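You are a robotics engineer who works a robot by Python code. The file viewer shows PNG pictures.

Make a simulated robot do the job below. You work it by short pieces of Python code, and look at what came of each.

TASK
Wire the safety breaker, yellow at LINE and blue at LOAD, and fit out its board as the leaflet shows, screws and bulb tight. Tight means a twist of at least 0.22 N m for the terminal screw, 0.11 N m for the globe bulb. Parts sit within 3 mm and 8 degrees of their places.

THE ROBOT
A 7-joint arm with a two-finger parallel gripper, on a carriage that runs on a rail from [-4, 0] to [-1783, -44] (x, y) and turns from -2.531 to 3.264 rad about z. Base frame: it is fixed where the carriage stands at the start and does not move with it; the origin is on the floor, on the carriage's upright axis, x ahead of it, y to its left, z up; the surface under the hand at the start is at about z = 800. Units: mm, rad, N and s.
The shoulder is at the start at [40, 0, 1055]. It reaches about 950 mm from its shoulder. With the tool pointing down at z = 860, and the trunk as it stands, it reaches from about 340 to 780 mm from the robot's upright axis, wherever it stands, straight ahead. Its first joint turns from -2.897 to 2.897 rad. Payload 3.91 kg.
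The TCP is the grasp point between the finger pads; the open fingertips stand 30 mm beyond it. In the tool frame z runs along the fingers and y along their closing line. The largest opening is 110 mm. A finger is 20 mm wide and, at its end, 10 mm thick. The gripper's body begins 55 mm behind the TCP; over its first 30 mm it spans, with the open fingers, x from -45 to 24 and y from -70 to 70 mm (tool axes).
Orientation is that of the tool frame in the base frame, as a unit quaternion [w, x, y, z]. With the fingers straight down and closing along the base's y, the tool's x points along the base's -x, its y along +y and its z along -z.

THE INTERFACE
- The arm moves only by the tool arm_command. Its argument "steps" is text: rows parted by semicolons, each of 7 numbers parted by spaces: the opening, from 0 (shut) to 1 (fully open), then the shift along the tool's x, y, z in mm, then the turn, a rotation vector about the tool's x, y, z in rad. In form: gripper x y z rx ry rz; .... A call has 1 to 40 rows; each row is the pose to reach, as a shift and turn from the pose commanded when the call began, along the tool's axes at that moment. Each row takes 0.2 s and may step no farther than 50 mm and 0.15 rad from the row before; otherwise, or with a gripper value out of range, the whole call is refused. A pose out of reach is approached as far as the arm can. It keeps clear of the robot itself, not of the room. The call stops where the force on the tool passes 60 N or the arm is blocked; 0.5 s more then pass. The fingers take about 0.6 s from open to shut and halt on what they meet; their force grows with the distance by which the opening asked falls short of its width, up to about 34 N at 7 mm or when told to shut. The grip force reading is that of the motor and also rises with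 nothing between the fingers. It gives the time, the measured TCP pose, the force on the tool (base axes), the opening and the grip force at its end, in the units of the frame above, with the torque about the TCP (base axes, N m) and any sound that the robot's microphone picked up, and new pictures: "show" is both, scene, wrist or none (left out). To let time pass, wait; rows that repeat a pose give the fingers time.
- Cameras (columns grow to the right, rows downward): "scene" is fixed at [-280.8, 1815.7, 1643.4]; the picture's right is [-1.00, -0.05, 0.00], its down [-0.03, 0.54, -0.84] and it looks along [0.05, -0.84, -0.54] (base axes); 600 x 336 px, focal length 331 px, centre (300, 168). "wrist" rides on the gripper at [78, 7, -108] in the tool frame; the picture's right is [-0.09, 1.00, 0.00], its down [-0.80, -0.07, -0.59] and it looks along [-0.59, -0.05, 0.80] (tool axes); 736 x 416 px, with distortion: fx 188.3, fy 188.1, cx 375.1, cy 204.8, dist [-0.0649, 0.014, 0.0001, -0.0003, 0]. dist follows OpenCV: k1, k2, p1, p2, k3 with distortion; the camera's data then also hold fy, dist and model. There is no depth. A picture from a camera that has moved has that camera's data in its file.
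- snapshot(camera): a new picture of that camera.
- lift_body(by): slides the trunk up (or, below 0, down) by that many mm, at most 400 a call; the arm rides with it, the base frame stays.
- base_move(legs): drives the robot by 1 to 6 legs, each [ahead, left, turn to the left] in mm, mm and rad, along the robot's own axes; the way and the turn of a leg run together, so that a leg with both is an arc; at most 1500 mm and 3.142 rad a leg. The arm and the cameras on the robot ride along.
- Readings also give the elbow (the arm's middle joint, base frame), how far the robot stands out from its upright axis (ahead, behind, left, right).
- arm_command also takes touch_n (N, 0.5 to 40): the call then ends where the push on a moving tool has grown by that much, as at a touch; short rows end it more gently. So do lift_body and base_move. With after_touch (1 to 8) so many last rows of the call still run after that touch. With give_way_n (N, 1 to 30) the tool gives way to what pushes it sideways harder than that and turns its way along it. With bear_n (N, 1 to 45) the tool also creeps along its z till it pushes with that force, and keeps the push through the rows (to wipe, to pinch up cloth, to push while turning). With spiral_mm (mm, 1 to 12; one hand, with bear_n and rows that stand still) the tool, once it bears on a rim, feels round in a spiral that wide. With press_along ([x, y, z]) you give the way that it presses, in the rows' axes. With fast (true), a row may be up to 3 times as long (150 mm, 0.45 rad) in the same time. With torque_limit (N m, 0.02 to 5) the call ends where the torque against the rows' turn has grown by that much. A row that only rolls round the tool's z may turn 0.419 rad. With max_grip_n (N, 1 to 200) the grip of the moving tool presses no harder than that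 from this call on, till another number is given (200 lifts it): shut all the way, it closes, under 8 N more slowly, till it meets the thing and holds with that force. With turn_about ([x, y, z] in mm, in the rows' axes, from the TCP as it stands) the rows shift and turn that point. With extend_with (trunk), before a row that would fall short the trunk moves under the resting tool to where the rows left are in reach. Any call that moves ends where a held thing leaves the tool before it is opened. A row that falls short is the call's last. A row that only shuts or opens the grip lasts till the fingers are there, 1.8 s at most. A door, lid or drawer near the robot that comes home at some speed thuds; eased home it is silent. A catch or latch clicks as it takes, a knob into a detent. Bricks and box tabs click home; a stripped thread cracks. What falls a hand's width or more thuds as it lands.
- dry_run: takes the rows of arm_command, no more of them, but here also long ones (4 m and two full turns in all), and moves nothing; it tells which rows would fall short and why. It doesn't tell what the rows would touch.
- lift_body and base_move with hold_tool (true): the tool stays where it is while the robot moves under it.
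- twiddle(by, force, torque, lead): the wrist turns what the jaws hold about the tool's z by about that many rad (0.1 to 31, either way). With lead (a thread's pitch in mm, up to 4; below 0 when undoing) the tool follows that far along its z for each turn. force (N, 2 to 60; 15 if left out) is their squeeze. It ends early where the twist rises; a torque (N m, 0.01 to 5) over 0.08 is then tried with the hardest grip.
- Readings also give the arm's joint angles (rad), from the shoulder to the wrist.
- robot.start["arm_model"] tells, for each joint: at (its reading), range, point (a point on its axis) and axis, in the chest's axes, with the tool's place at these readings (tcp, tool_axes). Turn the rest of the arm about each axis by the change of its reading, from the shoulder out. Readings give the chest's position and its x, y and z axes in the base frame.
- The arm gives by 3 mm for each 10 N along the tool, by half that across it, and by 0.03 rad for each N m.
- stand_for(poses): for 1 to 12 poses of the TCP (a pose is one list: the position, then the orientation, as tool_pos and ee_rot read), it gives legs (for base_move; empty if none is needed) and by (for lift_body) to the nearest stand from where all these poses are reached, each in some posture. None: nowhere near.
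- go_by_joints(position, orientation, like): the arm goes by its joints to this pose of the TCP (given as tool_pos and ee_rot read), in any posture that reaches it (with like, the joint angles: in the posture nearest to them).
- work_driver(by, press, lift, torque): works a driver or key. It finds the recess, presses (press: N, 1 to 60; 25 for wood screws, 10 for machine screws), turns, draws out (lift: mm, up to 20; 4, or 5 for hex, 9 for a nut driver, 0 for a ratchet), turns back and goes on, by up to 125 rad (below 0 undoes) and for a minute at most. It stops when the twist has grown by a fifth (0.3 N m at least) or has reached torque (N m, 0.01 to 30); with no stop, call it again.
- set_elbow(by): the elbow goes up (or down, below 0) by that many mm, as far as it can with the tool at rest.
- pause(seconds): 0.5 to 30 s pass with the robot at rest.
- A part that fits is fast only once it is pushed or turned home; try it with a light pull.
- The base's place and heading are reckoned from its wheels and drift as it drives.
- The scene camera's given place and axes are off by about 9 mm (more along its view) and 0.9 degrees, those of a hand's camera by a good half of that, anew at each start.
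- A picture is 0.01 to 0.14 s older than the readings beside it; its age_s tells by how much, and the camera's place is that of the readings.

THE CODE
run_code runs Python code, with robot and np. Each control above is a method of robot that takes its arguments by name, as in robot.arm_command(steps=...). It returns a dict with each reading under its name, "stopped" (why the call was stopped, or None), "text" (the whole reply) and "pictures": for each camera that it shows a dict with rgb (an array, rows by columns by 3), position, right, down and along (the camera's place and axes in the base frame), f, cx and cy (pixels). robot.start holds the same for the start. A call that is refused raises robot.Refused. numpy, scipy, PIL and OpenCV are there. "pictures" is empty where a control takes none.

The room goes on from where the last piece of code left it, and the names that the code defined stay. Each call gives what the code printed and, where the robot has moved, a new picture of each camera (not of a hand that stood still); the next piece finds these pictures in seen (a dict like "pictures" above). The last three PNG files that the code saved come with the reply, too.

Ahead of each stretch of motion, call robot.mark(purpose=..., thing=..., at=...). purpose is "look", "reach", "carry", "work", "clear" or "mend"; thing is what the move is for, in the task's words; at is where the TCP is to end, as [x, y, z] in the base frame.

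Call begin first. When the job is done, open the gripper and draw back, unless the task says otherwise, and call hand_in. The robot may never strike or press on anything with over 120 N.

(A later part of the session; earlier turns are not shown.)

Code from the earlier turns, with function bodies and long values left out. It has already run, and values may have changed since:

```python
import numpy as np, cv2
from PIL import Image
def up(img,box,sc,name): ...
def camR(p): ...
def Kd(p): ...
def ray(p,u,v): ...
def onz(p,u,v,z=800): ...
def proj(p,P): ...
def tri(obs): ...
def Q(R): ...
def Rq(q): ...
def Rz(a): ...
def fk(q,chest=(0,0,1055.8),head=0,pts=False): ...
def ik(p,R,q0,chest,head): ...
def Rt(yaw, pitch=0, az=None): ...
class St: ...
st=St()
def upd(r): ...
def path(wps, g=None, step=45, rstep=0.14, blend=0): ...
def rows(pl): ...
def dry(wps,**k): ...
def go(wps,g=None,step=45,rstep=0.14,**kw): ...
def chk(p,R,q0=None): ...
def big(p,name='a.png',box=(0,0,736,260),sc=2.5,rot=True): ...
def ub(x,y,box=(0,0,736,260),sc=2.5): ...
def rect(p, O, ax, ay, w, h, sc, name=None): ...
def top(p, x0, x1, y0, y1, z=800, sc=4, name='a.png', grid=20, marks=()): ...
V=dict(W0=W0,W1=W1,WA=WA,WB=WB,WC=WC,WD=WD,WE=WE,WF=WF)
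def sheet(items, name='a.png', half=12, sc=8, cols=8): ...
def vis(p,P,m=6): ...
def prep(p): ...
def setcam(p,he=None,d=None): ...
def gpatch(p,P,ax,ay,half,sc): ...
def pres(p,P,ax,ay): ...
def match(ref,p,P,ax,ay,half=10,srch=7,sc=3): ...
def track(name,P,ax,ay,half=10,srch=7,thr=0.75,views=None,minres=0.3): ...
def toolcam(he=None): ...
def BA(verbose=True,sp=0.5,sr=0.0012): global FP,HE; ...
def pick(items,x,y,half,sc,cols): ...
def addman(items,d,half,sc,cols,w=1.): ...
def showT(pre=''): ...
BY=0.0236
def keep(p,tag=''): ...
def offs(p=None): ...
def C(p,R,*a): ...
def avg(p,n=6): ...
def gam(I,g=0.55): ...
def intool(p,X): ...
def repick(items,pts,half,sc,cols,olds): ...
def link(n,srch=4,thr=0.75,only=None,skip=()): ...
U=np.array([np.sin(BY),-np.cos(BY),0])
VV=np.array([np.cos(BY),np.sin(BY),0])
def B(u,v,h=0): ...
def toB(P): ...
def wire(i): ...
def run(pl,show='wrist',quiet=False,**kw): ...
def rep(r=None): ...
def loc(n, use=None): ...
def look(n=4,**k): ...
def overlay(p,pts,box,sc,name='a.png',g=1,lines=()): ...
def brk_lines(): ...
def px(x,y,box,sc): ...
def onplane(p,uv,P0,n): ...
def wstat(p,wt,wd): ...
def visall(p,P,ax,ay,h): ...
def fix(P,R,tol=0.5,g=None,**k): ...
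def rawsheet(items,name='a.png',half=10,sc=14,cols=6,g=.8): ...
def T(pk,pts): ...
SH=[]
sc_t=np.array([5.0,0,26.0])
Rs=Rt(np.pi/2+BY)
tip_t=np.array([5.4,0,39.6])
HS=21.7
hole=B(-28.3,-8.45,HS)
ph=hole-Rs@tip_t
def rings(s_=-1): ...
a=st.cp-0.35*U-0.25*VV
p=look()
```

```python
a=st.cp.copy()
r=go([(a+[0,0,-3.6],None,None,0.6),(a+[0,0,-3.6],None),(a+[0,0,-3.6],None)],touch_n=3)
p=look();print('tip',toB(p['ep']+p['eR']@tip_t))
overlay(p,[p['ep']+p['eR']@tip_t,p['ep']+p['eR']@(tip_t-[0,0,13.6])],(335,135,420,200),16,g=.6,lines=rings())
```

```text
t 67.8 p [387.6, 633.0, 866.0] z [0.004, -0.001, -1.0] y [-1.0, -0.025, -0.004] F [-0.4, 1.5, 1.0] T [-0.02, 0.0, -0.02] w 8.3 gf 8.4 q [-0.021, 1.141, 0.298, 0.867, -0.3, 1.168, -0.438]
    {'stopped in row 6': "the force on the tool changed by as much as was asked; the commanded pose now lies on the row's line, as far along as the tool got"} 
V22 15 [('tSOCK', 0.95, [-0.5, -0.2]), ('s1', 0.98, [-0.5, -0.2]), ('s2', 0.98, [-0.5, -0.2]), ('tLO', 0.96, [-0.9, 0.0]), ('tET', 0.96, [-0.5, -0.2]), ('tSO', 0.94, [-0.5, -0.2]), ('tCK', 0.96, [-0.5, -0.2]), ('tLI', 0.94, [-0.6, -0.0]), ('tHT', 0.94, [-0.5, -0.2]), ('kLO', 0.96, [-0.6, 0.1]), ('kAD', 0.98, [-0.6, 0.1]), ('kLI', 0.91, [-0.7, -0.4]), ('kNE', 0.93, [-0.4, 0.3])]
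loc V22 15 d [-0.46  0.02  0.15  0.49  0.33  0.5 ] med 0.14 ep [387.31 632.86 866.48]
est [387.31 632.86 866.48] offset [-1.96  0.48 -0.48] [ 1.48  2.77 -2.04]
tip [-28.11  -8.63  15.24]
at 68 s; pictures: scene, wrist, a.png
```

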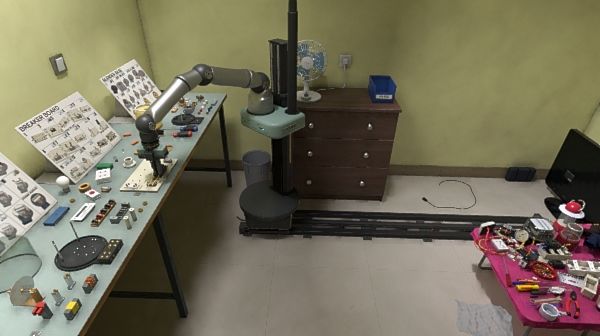

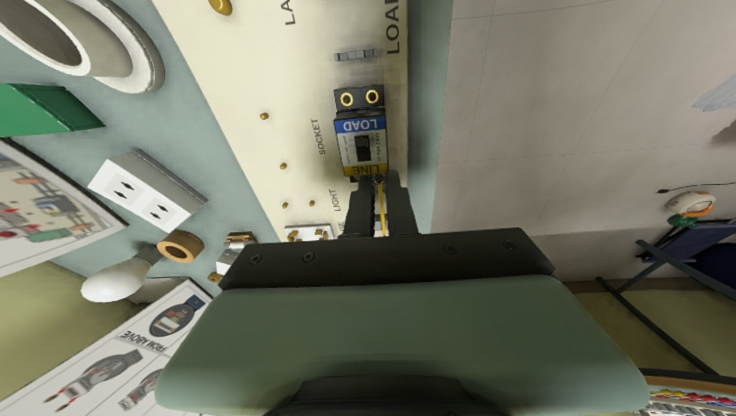

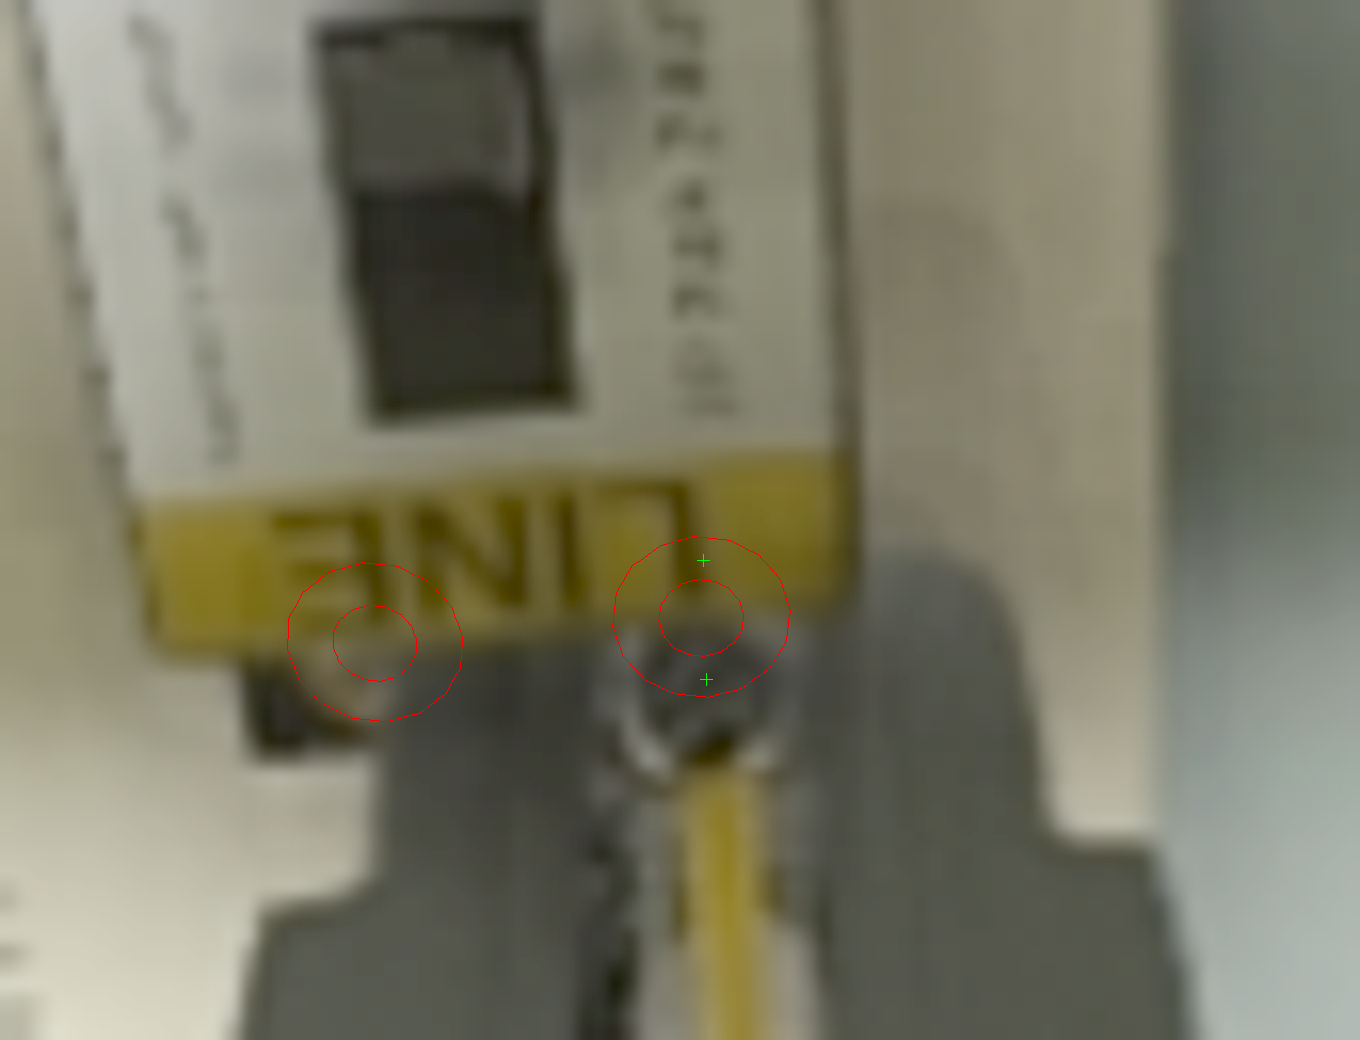

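```python
Rpz=Rt(np.pi/2+BY,0.4);cor=np.array([9.6,0,29.7])
pa_=B(-133,13.7,5)-Rpz@cor;chk(pa_,Rpz)
robot.mark(purpose='clear',thing='terminal screw',at=(st.p+[0,0,25]).tolist())
a=st.cp.copy();go([(a,None,0.125),(a+[0,1,12],None,0.125,12)],show=None,quiet=True,max_grip_n=200)
robot.mark(purpose='reach',thing='yellow wire',at=pa_.tolist())
go([(a+[0,12,32],None,0.125),((404,700,895),Rt(np.pi/2+BY,0.3),0.0),(pa_+[-2,0,18],Rpz,0.0)])
p=look()
top(p,360,440,620,750,z=821.8,sc=10,marks=[B(u,v,10) for u in(-109.6,-122.6) for v in(-8.5,8.5)]);print(toB(p['ep']+p['eR']@cor))
```

```text
[407.5 730.1 847.7] [-0.    1.32  0.43  0.62 -0.22  0.9  -0.55] err 0.0
t 70.6 p [405.9, 729.6, 865.8] z [-0.01, 0.388, -0.922] y [-1.0, -0.025, 0.001] F [-0.1, 0.3, 0.1] T [0.02, 0.0, 0.06] w 0.0 gf 24.0 q [-0.009, 1.297, 0.417, 0.613, -0.204, 0.934, -0.552]
V23 4 [('c_fl', 0.97, [0.4, -0.2]), ('tLI', 0.89, [0.8, 0.5]), ('tHT', 0.89, [1.0, 0.4]), ('tFU', 0.96, [0.5, -0.1])]
loc V23 4 d [ 0.34 -0.32  0.19  0.03 -0.22  0.71] med 0.22 ep [406.33 728.74 865.84]
est [406.33 728.74 865.84] offset [-0.86  1.33 -0.09] [ 1.37 -2.16 -2.64]
[-131.66   12.45   23.09]
at 71 s; pictures: scene, wrist, a.png
```

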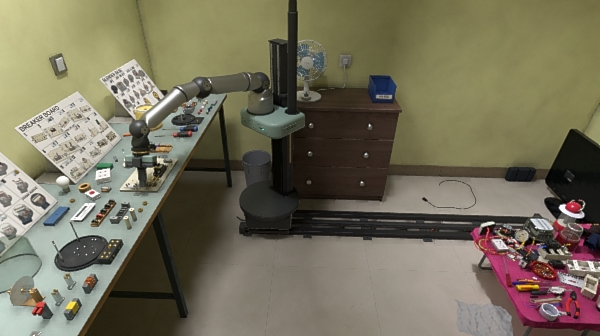

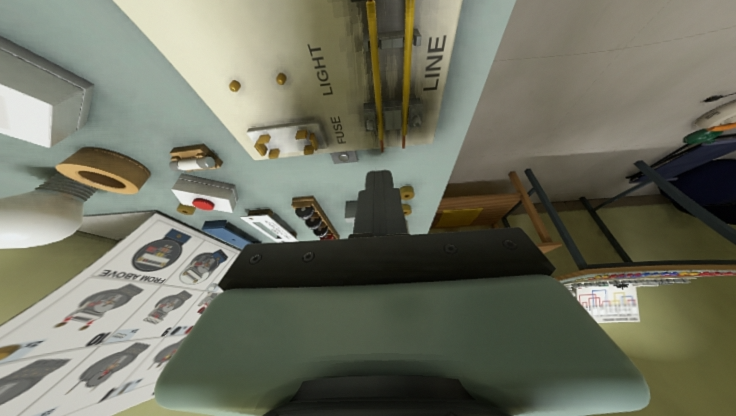

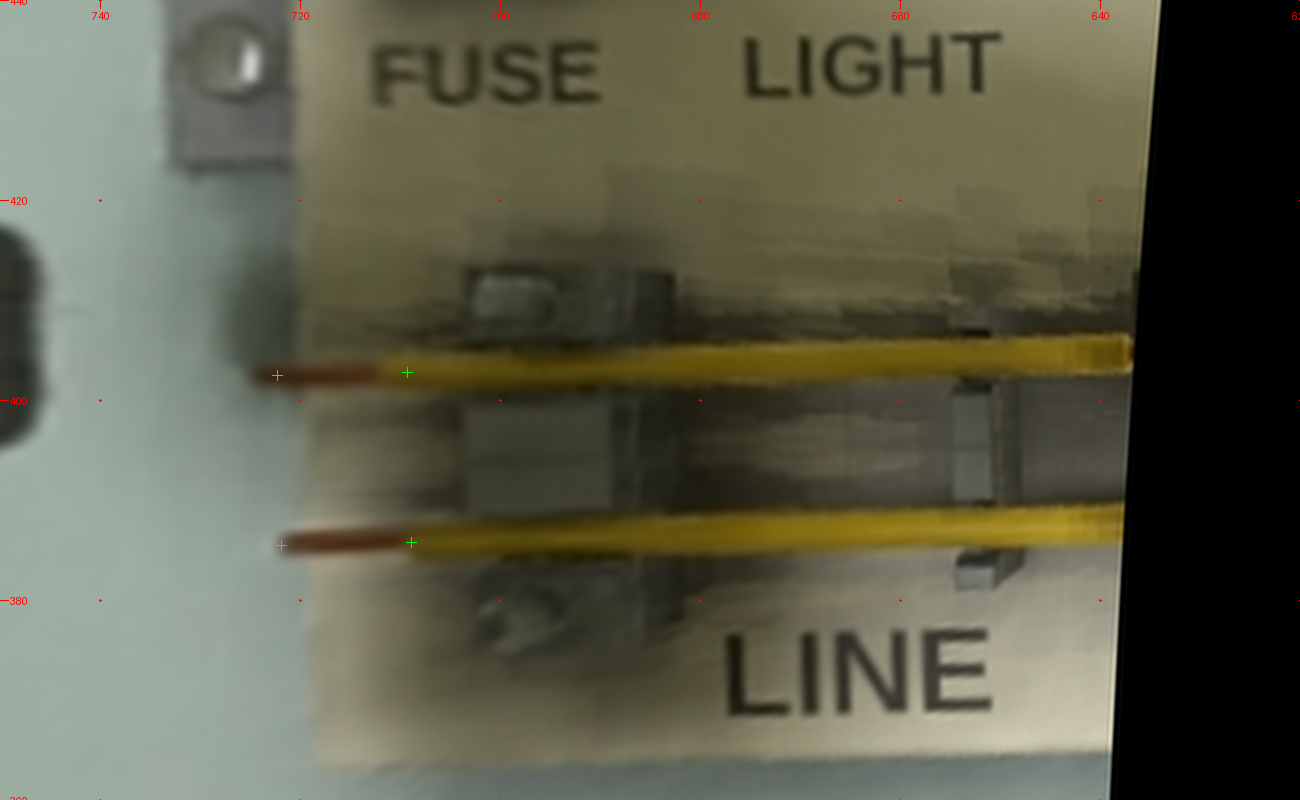

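```python
robot.mark(purpose='work',thing='yellow wire',at=(pa_+8*U).tolist())
a=st.cp+[0,0,-18]+0.8*VV
go([(a,None,None,9)],show=None,quiet=True)
r=go([(a+10.5*U,None,None,1.2)],touch_n=5);p=look();print(toB(p['ep']+p['eR']@cor))
top(p,360,440,620,750,z=821.8,sc=10,marks=[B(u,v,10) for u in(-109.6,-122.6) for v in(-8.5,8.5)]);
```

```text
t 73.8 p [408.7, 721.3, 847.5] z [-0.012, 0.387, -0.922] y [-1.0, -0.025, 0.002] F [-1.3, 2.4, -0.1] T [0.08, 0.02, 0.01] w 0.0 gf 23.7 q [0.014, 1.29, 0.415, 0.686, -0.202, 0.873, -0.56]
V24 4 [('c_fl', 0.99, [1.2, -0.1]), ('tLI', 0.95, [1.2, 0.6]), ('tHT', 0.96, [1.3, 1.0]), ('tFU', 0.88, [0.8, 0.2])]
loc V24 4 d [ 0.47 -0.71  0.35  0.07 -0.48  0.  ] med 0.09 ep [409.19 720.22 847.34]
est [409.19 720.22 847.34] offset [-2.67 -0.63  0.4 ] [ 0.56 -1.8  -2.37]
[-123.1    15.12    4.59]
at 74 s; pictures: scene, wrist, a.png
```

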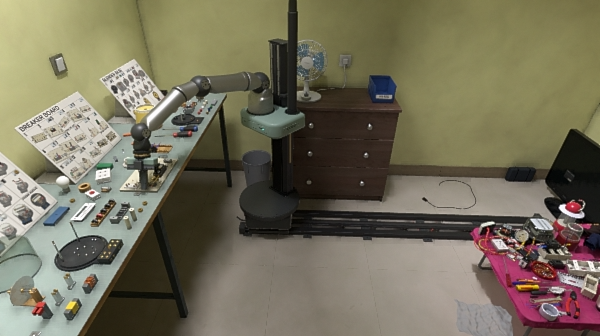

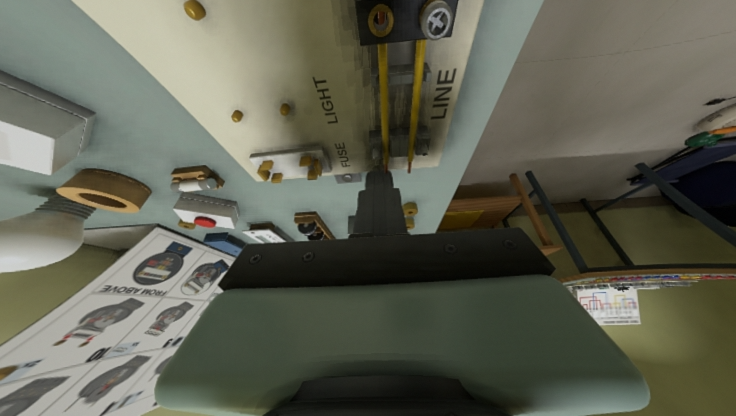

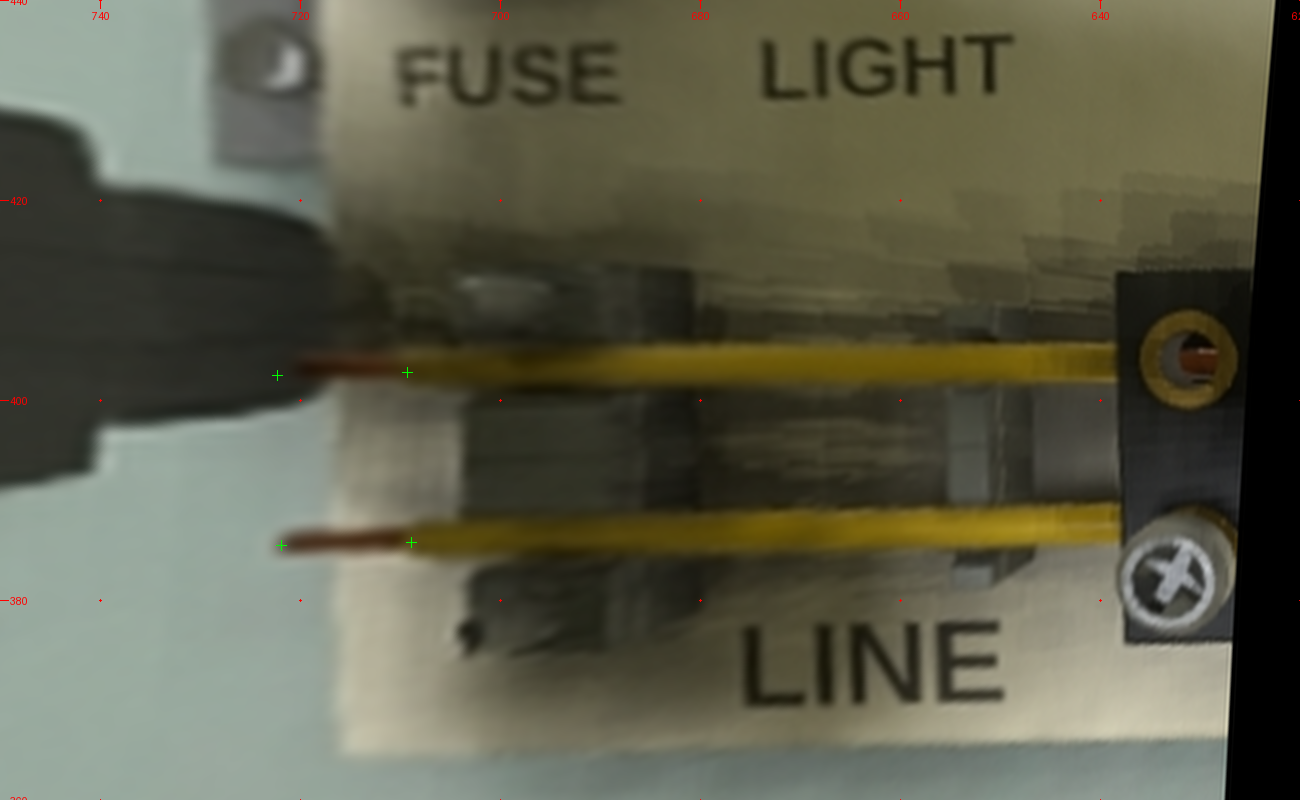

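```python
sc_t=np.array([6.7,0,26.3]);Rs=Rt(np.radians(112));psr=SH[0]-Rs@sc_t;chk(psr,Rs)
robot.mark(purpose='clear',thing='yellow wire',at=(st.p+[0,5,50]).tolist())
a=st.cp.copy();go([(a-4*U+[0,0,1],None,0.0),(a-5*U+[0,0,25],None,0.0,25),(a+[10,-15,65],Rt(1.6,0.3),0.15)],show=None,quiet=True)
robot.mark(purpose='reach',thing='terminal screw',at=psr.tolist())
go([((500,540,920),Rt(1.8,0.1),0.15),(psr+[-10,10,55],Rs,0.15),(psr+[-2,0,16],Rs,0.15,25)])
p=look();print(intool(p,SH[0]));overlay(p,[SH[0],SH[0]-[0,0,13.3]],(330,130,430,200),12,g=.7)
```

```text
[564.  447.4 839.6] [ 0.4   1.1   0.35  1.04 -0.36  1.05 -1.12] err 0.0
t 77.5 p [565.2, 449.4, 857.3] z [-0.003, -0.005, -1.0] y [-0.927, -0.375, 0.005] F [-0.1, -0.2, 0.0] T [0.04, 0.0, 0.02] w 16.1 gf 0.1 q [0.398, 1.094, 0.365, 1.016, -0.368, 1.093, -1.115]
V25 25 [('h1', 0.99, [0.7, 0.2]), ('h2', 0.94, [0.9, -0.4]), ('h3', 0.98, [1.1, -0.1])]
loc V25 25 d [ 0.46  0.19 -0.39 -0.33  0.03  1.11] med 0.22 ep [565.07 448.05 856.77]
est [565.07 448.05 856.77] offset [-3.07 -0.69 -1.17] [ 5.24 -2.88 -0.44]
[ 6.77  1.05 43.5 ]
at 77 s; pictures: scene, wrist, a.png
```

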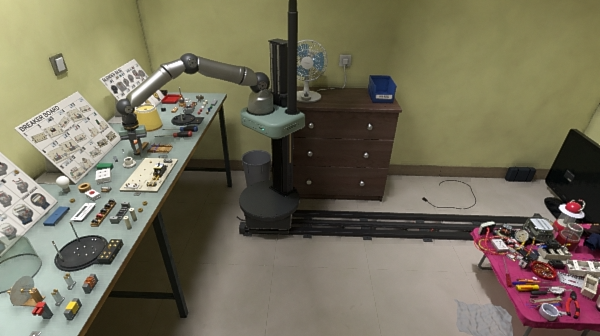

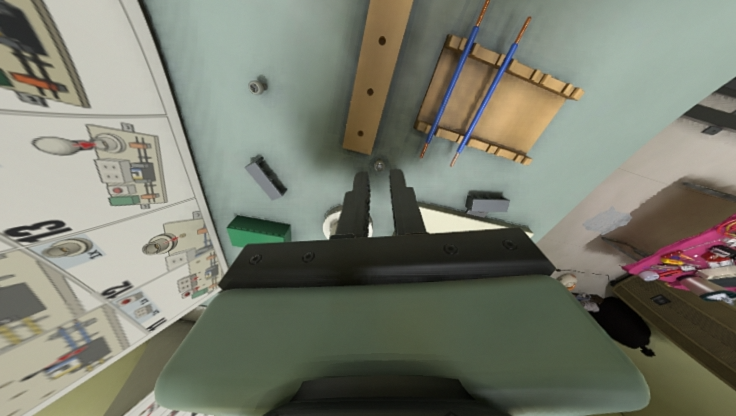

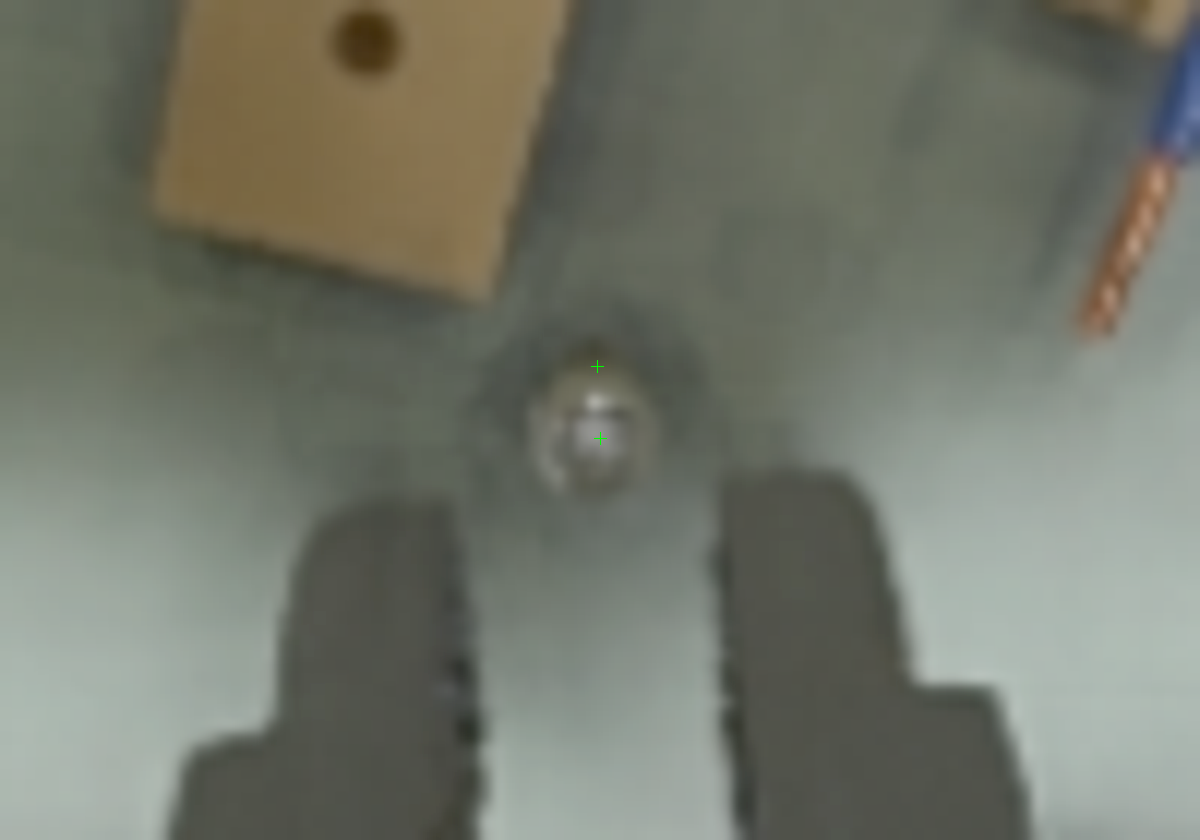

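```python
go([(st.cp+[-0.1,0,-16.8],None,0.15,8)]);p=look();print(intool(p,SH[0]))
overlay(p,[SH[0],SH[0]-[0,0,13.3],p['ep']+p['eR']@sc_t],(345,150,415,200),16,g=.6)
```

```text
t 78.4 p [565.4, 448.5, 840.7] z [-0.001, -0.004, -1.0] y [-0.927, -0.375, 0.002] F [0.2, -0.4, 0.2] T [0.02, -0.03, -0.03] w 16.1 gf 0.1 q [0.396, 1.115, 0.36, 1.018, -0.372, 1.068, -1.114]
V26 20 [('h1', 0.97, [-0.6, 1.3]), ('h2', 0.93, [-0.7, 1.3]), ('h3', 0.9, [-0.8, 2.4])]
loc V26 20 d [-0.21 -0.99  0.24 -0.74 -0.18  0.7 ] med 0.18 ep [565.28 447.75 840.8 ]
est [565.28 447.75 840.8 ] offset [-3.38 -0.38 -2.  ] [ 5.1  -0.99 -0.06]
[ 6.46  1.26 27.53]
at 78 s; pictures: scene, wrist, a.png
```

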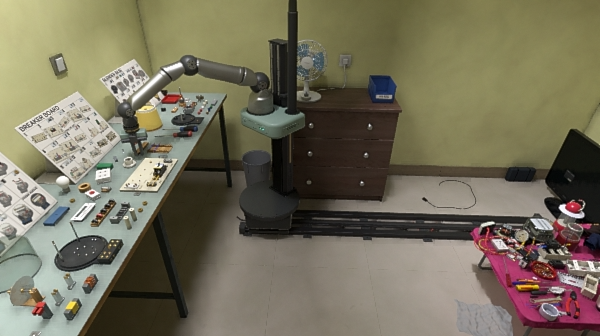

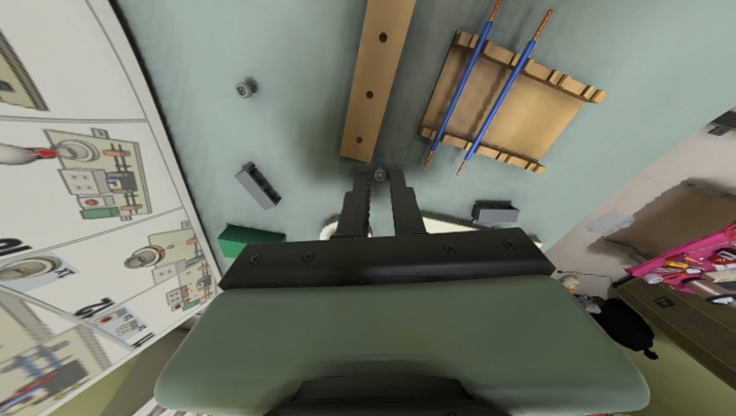

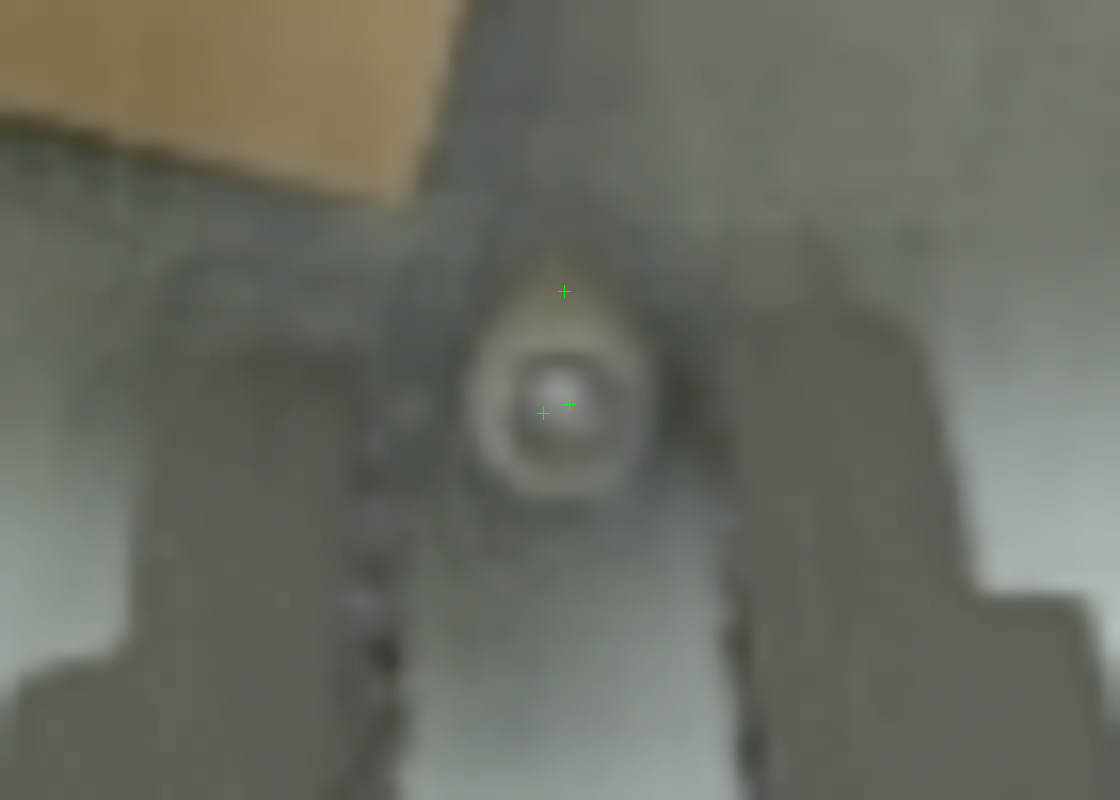

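```python
a=st.cp+0.7*Rs[:,1]+[0,0,-1.0]
go([(a,None,0.15),(a,None,0.15),(a,None,0.0)],max_grip_n=7);p=look();hd=intool(p,SH[0]);print(hd);hd[1]=0;hd[0]+=.15
overlay(p,[p['ep']+p['eR']@hd,p['ep']+p['eR']@(hd+[0,0,13.6])],(345,150,415,200),16,g=.6)
```

```text
t 80.1 p [565.7, 447.3, 839.5] z [-0.001, -0.004, -1.0] y [-0.927, -0.375, 0.002] F [-0.2, 0.0, 0.5] T [-0.01, 0.01, 0.01] w 8.6 gf 6.3 q [0.398, 1.112, 0.358, 1.028, -0.372, 1.061, -1.112]
    {'mean force': [0.06, 0.24, 0.08]} 
V27 20 [('h1', 0.98, [-1.8, 0.6]), ('h2', 0.93, [-2.2, 0.6]), ('h3', 0.94, [-2.5, 1.4])]
loc V27 20 d [-1.13 -0.83 -0.04 -1.03  0.45  0.39] med 0.21 ep [564.35 446.56 839.67]
est [564.35 446.56 839.67] offset [-3.1   0.54 -1.87] [ 5.07 -1.58 -0.15]
[ 5.72 -0.06 26.4 ]
at 80 s; pictures: scene, wrist, a.png
```

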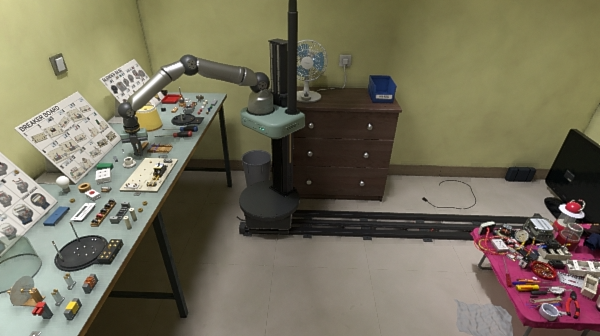

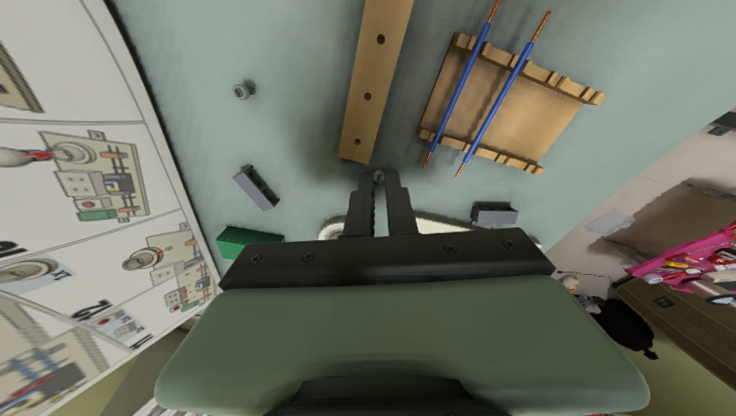

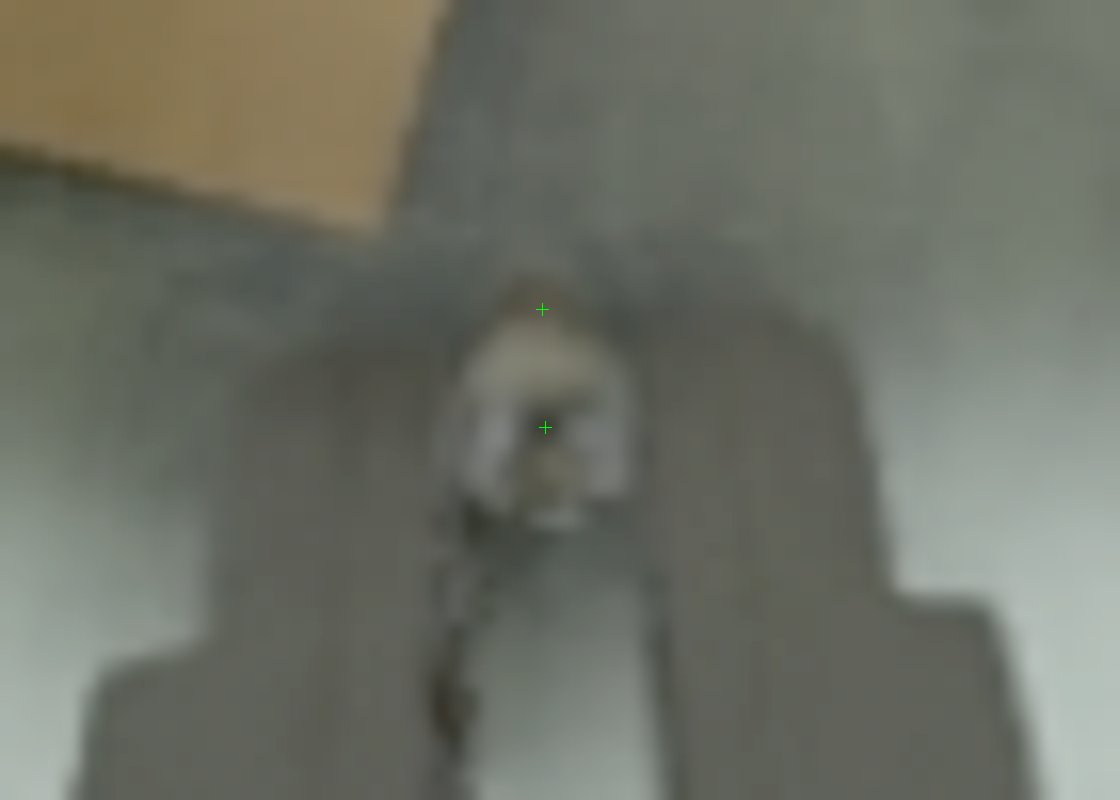

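```python
tip_t=hd+[0,0,13.6];Rs=Rt(np.pi/2+BY-np.radians(28.5))
hole=B(-28.3,8.55,HS);ph=hole-Rs@tip_t;print(ph)
robot.mark(purpose='carry',thing='terminal screw',at=ph.tolist())
go([(st.cp+[0,0,20],None,None,20),(st.cp+[-25,25,75],Rt(1.8)),((430,620,925),Rs),(ph+[-2,0,35],Rs),(ph+[-2,0,7],Rs,None,15)])
p=look();print('tip',toB(p['ep']+p['eR']@tip_t))
overlay(p,[p['ep']+p['eR']@tip_t,p['ep']+p['eR']@(tip_t-[0,0,13.6])],(335,135,420,200),16,g=.6,lines=rings())
```

```text
[407.41 633.22 873.35]
t 82.8 p [407.6, 633.1, 881.8] z [-0.002, -0.001, -1.0] y [-0.889, 0.458, 0.001] F [-0.2, 0.3, 5.0] T [-0.06, -0.01, 0.0] w 8.5 gf 6.5 q [-0.045, 1.155, 0.194, 0.775, -0.188, 1.225, -0.017]
V28 32 [('h1', 0.81, [3.2, 1.7]), ('c_fr', 0.94, [0.7, 0.4]), ('tLAMP', 0.95, [-0.3, 0.6]), ('tSOCK', 0.95, [-0.5, 0.1]), ('tLO', 0.96, [-0.7, 0.9]), ('tAD', 0.81, [-0.6, 1.2]), ('tLA', 0.95, [-0.3, 0.6]), ('tMP', 0.95, [-0.3, 0.6]), ('tET', 0.95, [-0.5, 0.1]), ('tSO', 0.96, [-0.4, -0.0]), ('tCK', 0.96, [-0.5, 0.1]), ('kLO', 0.96, [-0.1, 0.9]), ('kAD', 0.97, [-0.2, 0.7]), ('kLI', 0.9, [-0.6, 0.3]), ('kNE', 0.88, [0.2, 0.7])]
loc V28 32 d [-0.67  0.01  0.34 -2.45 -0.13  0.39] med 0.34 ep [406.93 631.99 881.91]
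est [406.93 631.99 881.91] offset [-1.53  1.23 -1.56] [ 3.97 -1.71  1.  ]
tip [-26.93   7.97  30.28]
at 83 s; pictures: scene, wrist, a.png
```

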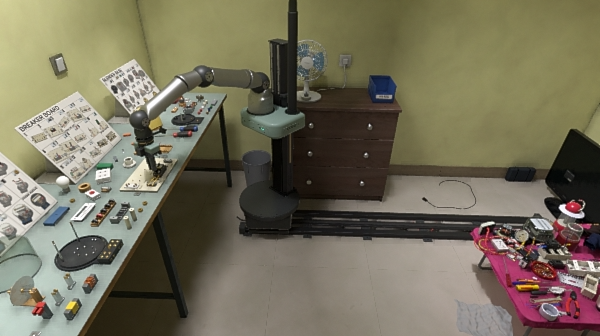

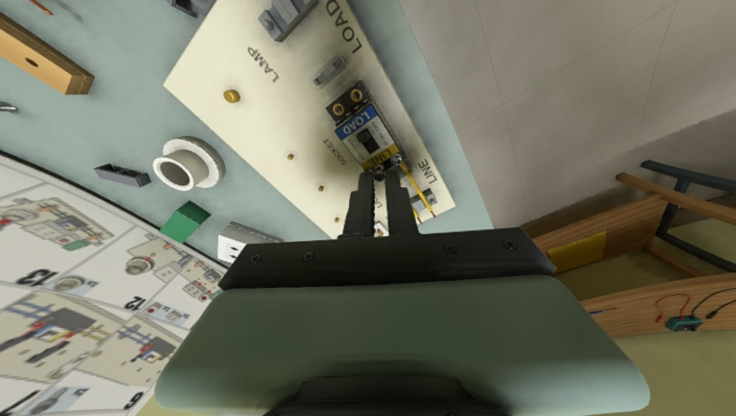

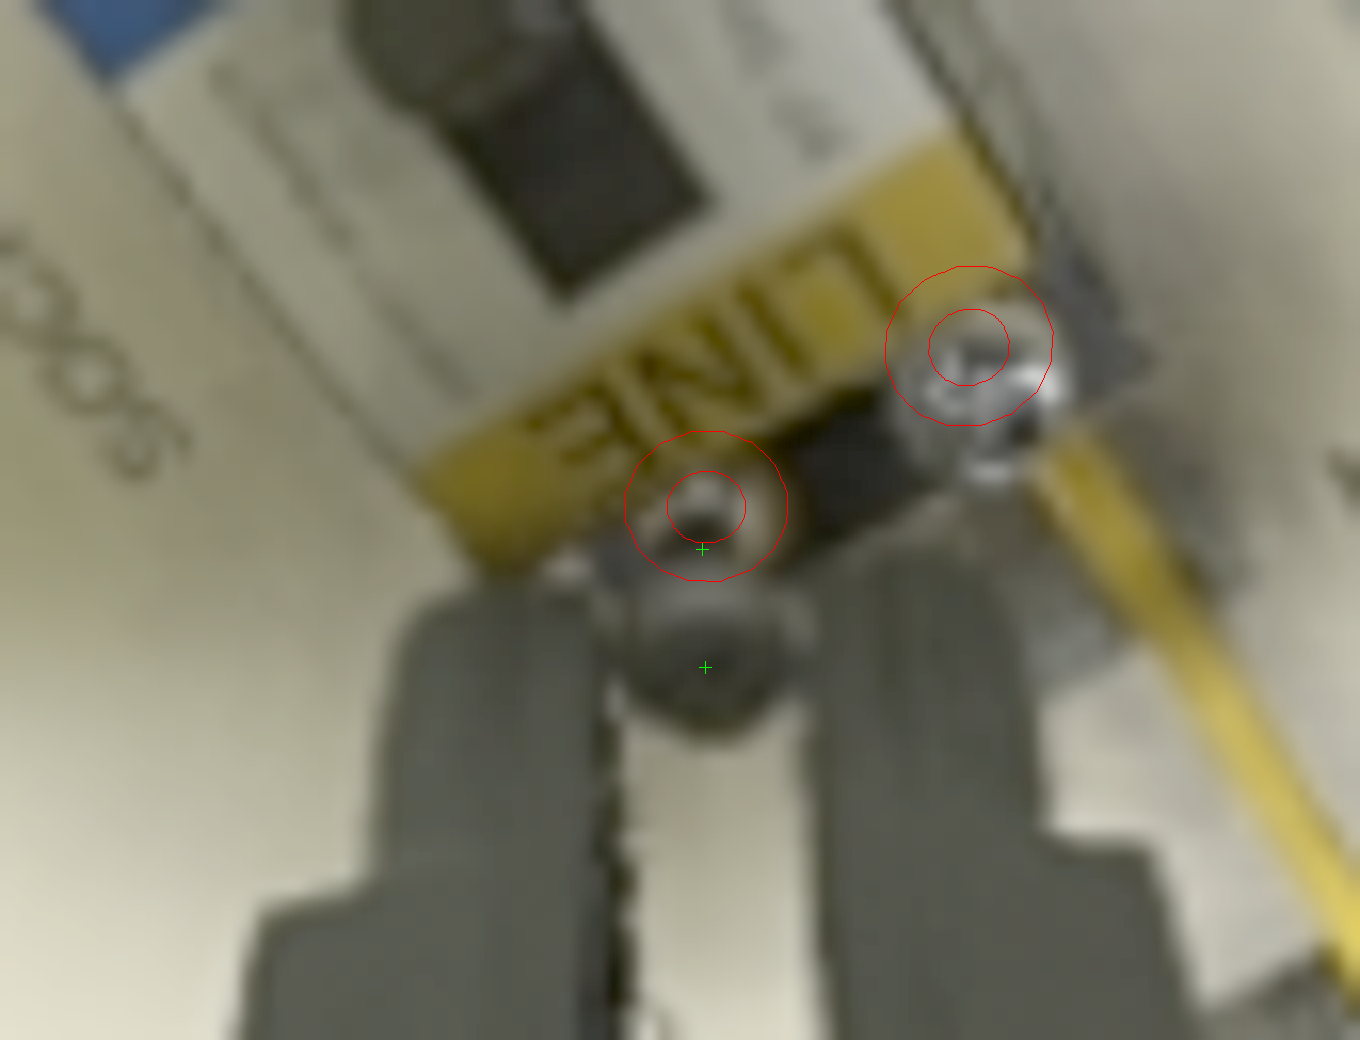

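```python
a=st.cp+[0,0,2]-1.3*U+0.5*VV
go([(st.cp+[0,0,2],None),(a,None),(a+[0,0,-3],None,None,1.5)],touch_n=8)
p=look();print('tip',toB(p['ep']+p['eR']@tip_t))
```

```text
t 84.1 p [408.3, 633.9, 878.9] z [-0.002, -0.001, -1.0] y [-0.889, 0.458, 0.001] F [-0.2, 0.0, -0.4] T [-0.03, 0.0, -0.02] w 8.5 gf 7.3 q [-0.049, 1.168, 0.194, 0.756, -0.188, 1.234, -0.019]
V29 30 [('c_fr', 0.99, [0.3, -0.6]), ('tLAMP', 0.96, [-0.5, -0.5]), ('tSOCK', 0.95, [-0.6, -0.7]), ('tLO', 0.97, [-0.8, -0.2]), ('tLA', 0.96, [-0.5, -0.5]), ('tMP', 0.95, [-0.6, -0.5]), ('tET', 0.95, [-0.7, -0.6]), ('tSO', 0.97, [-0.6, -0.7]), ('tCK', 0.96, [-0.7, -0.7]), ('kLO', 0.97, [-0.4, -0.3]), ('kAD', 0.97, [-0.4, -0.4]), ('kLI', 0.88, [-0.8, -0.7]), ('kNE', 0.91, [-0.0, -0.2])]
loc V29 30 d [-0.4   0.48  0.54 -0.28 -0.1   1.92] med 0.28 ep [407.73 633.86 879.33]
est [407.73 633.86 879.33] offset [-1.85  0.67  0.01] [ 0.93 -2.1  -0.57]
tip [-28.9    8.81  27.7 ]
at 84 s; pictures: scene, wrist
```

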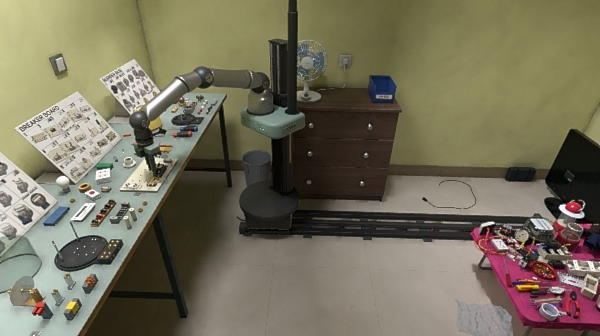

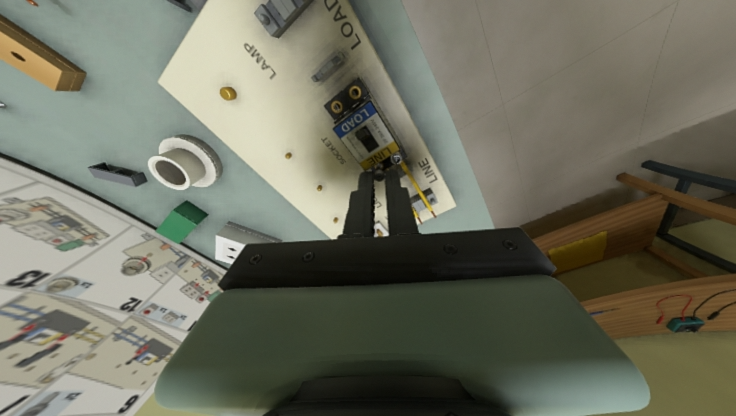

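```python
a=st.cp+0.55*U-0.2*VV
r=go([(a+[0,0,-2],None,None,2),(a+[0,0,-9.6],None,None,1),(a+[0,0,-9.6],None),(a+[0,0,-9.6],None)],touch_n=2.5)
p=look();print('tip',toB(p['ep']+p['eR']@tip_t))
overlay(p,[p['ep']+p['eR']@tip_t,p['ep']+p['eR']@(tip_t-[0,0,13.6])],(335,135,420,200),16,g=.6,lines=rings())
```

```text
t 86.7 p [408.3, 633.3, 871.0] z [-0.002, -0.001, -1.0] y [-0.889, 0.458, 0.001] F [-0.1, 0.4, -0.4] T [-0.02, -0.01, -0.01] w 8.5 gf 6.2 q [-0.047, 1.175, 0.192, 0.764, -0.19, 1.216, -0.019]
    {'mean force': [0.23, -0.27, -0.55]} 
V30 30 [('c_fr', 0.98, [-0.0, -0.3]), ('tLAMP', 0.95, [-0.4, -0.1]), ('tSOCK', 0.9, [-0.5, -0.3]), ('tLO', 0.96, [-0.6, 0.1]), ('tLA', 0.95, [-0.4, -0.1]), ('tMP', 0.95, [-0.6, -0.1]), ('tET', 0.93, [-0.5, -0.2]), ('tSO', 0.94, [-0.4, -0.4]), ('tCK', 0.92, [-0.5, -0.4]), ('kLO', 0.96, [-0.0, 0.1]), ('kAD', 0.97, [-0.1, 0.1]), ('kLI', 0.89, [-0.5, -0.3]), ('kNE', 0.93, [0.3, 0.2])]
loc V30 30 d [-0.3   0.18  0.16 -0.05 -0.02  1.3 ] med 0.3 ep [407.41 633.33 870.7 ]
est [407.41 633.33 870.7 ] offset [-1.72  0.64 -0.95] [ 0.64 -2.26 -0.67]
tip [-28.39   8.47  19.06]
at 87 s; pictures: scene, wrist, a.png
```

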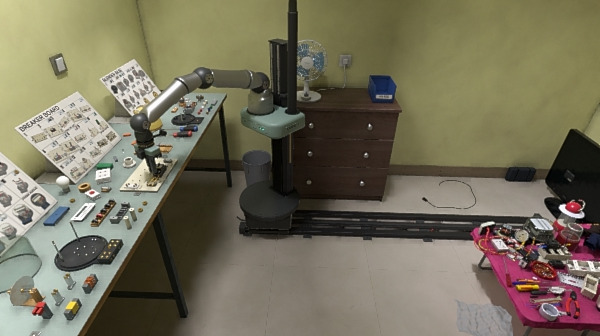

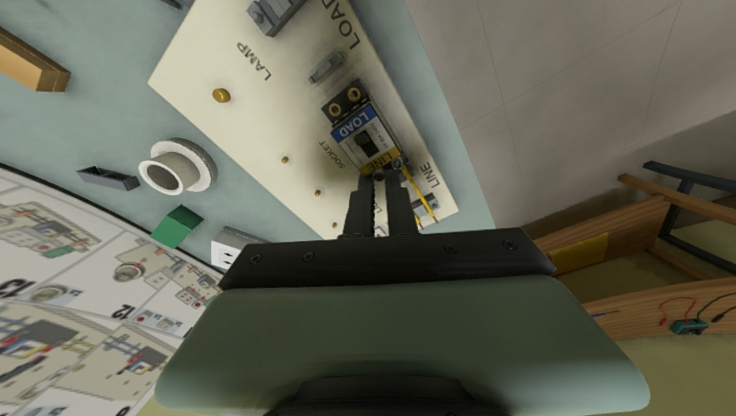

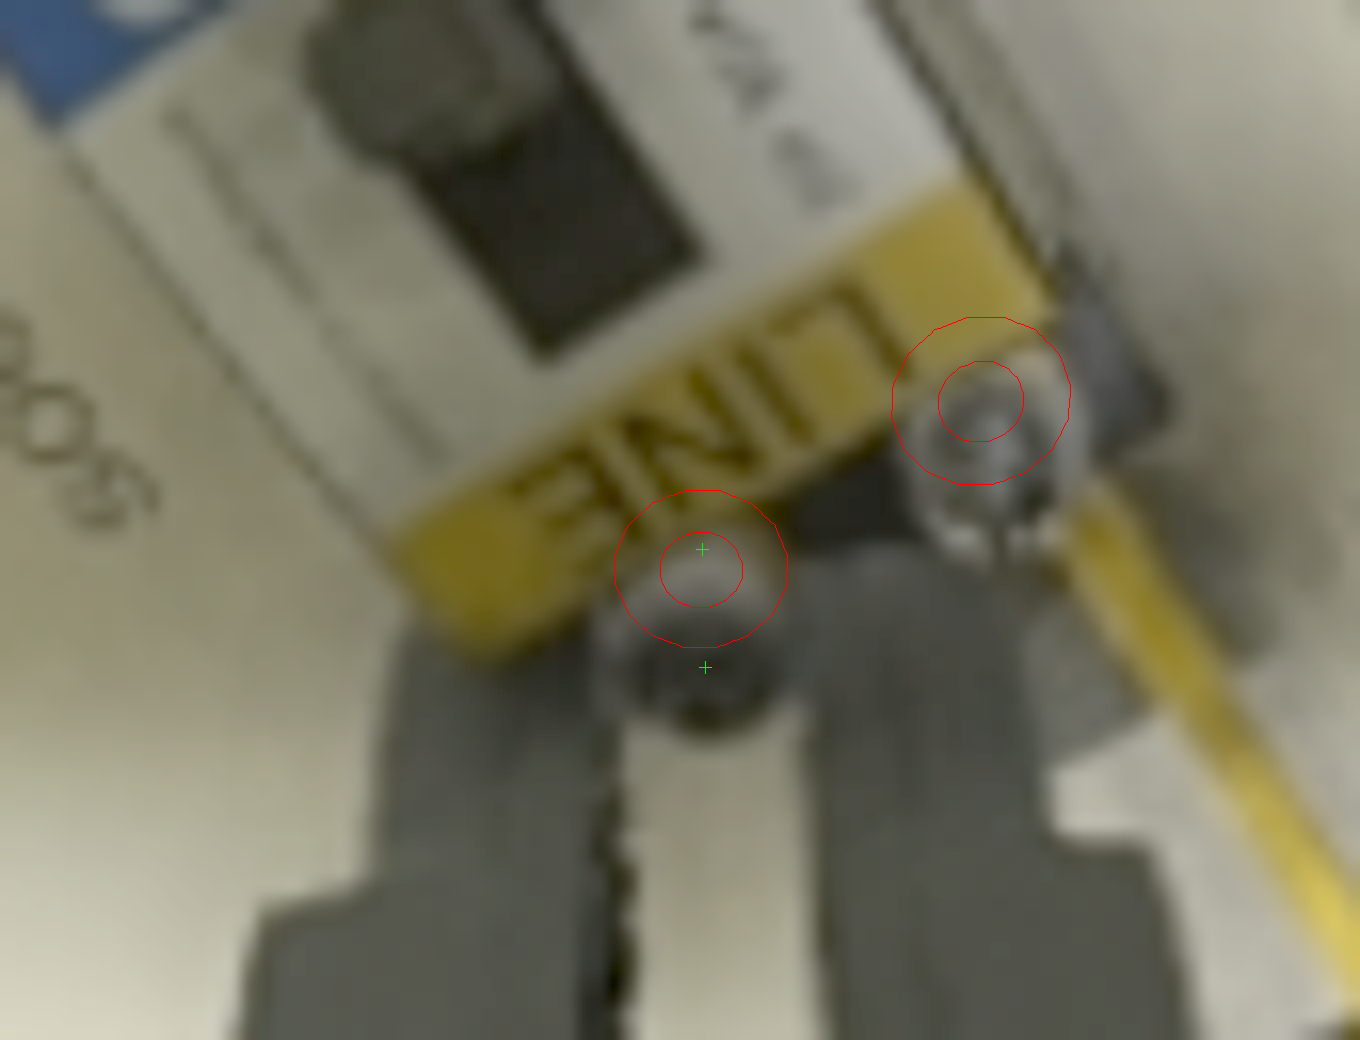

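```python
a=st.cp+[0,0,-1.4]
go([(a,None),(a,None,0.115),(a,None,0.115)],show=None,quiet=True,max_grip_n=200)
robot.mark(purpose='clear',thing='terminal screw',at=(st.p+[0,5,45]).tolist())
go([(a+[0,0,4],None,0.115),(a+[0.5,2,20],None,0.115,10),(a+[-5,8,45],Rt(1.2,0.08,az=1.0),0.36)])
p=look()
overlay(p,[B(-28.3,v,30.3) for v in(-8.45,8.55)],(335,100,420,165),16,g=.7,name='b.png')
it=[('a '+n,V[n],P) for P in [(480,200,812)] for n in['W0','W1','WA','WD']]
I=[top(V[n],320,600,120,270,z=810,sc=3,name=None) for n in['W0','W1','WA','WD']]
Image.fromarray(np.hstack([np.asarray(i) for i in I])).save('a.png')
```

```text
t 89.0 p [403.9, 643.1, 914.1] z [0.049, 0.067, -0.997] y [-0.931, 0.364, -0.021] F [0.0, 0.0, -0.1] T [0.02, -0.03, 0.03] w 39.6 gf 0.0 q [-0.047, 1.079, 0.208, 0.841, -0.208, 1.155, -0.094]
V31 41 [('c_fr', 0.98, [-0.5, -1.0]), ('tLAMP', 0.87, [-0.0, -0.7]), ('tSOCK', 0.95, [0.1, -0.8]), ('s2', 0.97, [0.1, -0.2]), ('tLA', 0.97, [0.0, -0.8]), ('tMP', 0.82, [-0.1, -0.7]), ('tET', 0.97, [0.1, -0.8]), ('tSO', 0.95, [0.2, -0.7]), ('tCK', 0.96, [0.1, -0.8]), ('tLI', 0.93, [0.2, -0.6]), ('tHT', 0.96, [0.1, -0.6]), ('tFU', 0.88, [0.2, -0.5]), ('kLO', 0.95, [0.7, -0.6]), ('kAD', 0.94, [0.5, -0.6]), ('kLI', 0.9, [0.3, -0.9]), ('kNE', 0.91, [0.9, -0.3])]
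loc V31 41 d [0.55 0.31 0.11 0.38 1.09 0.53] med 0.25 ep [403.88 642.4  913.77]
est [403.88 642.4  913.77] offset [-3.19 -0.43 -0.42] [0.9  4.13 0.81]
at 89 s; pictures: scene, wrist, b.png, a.png
```

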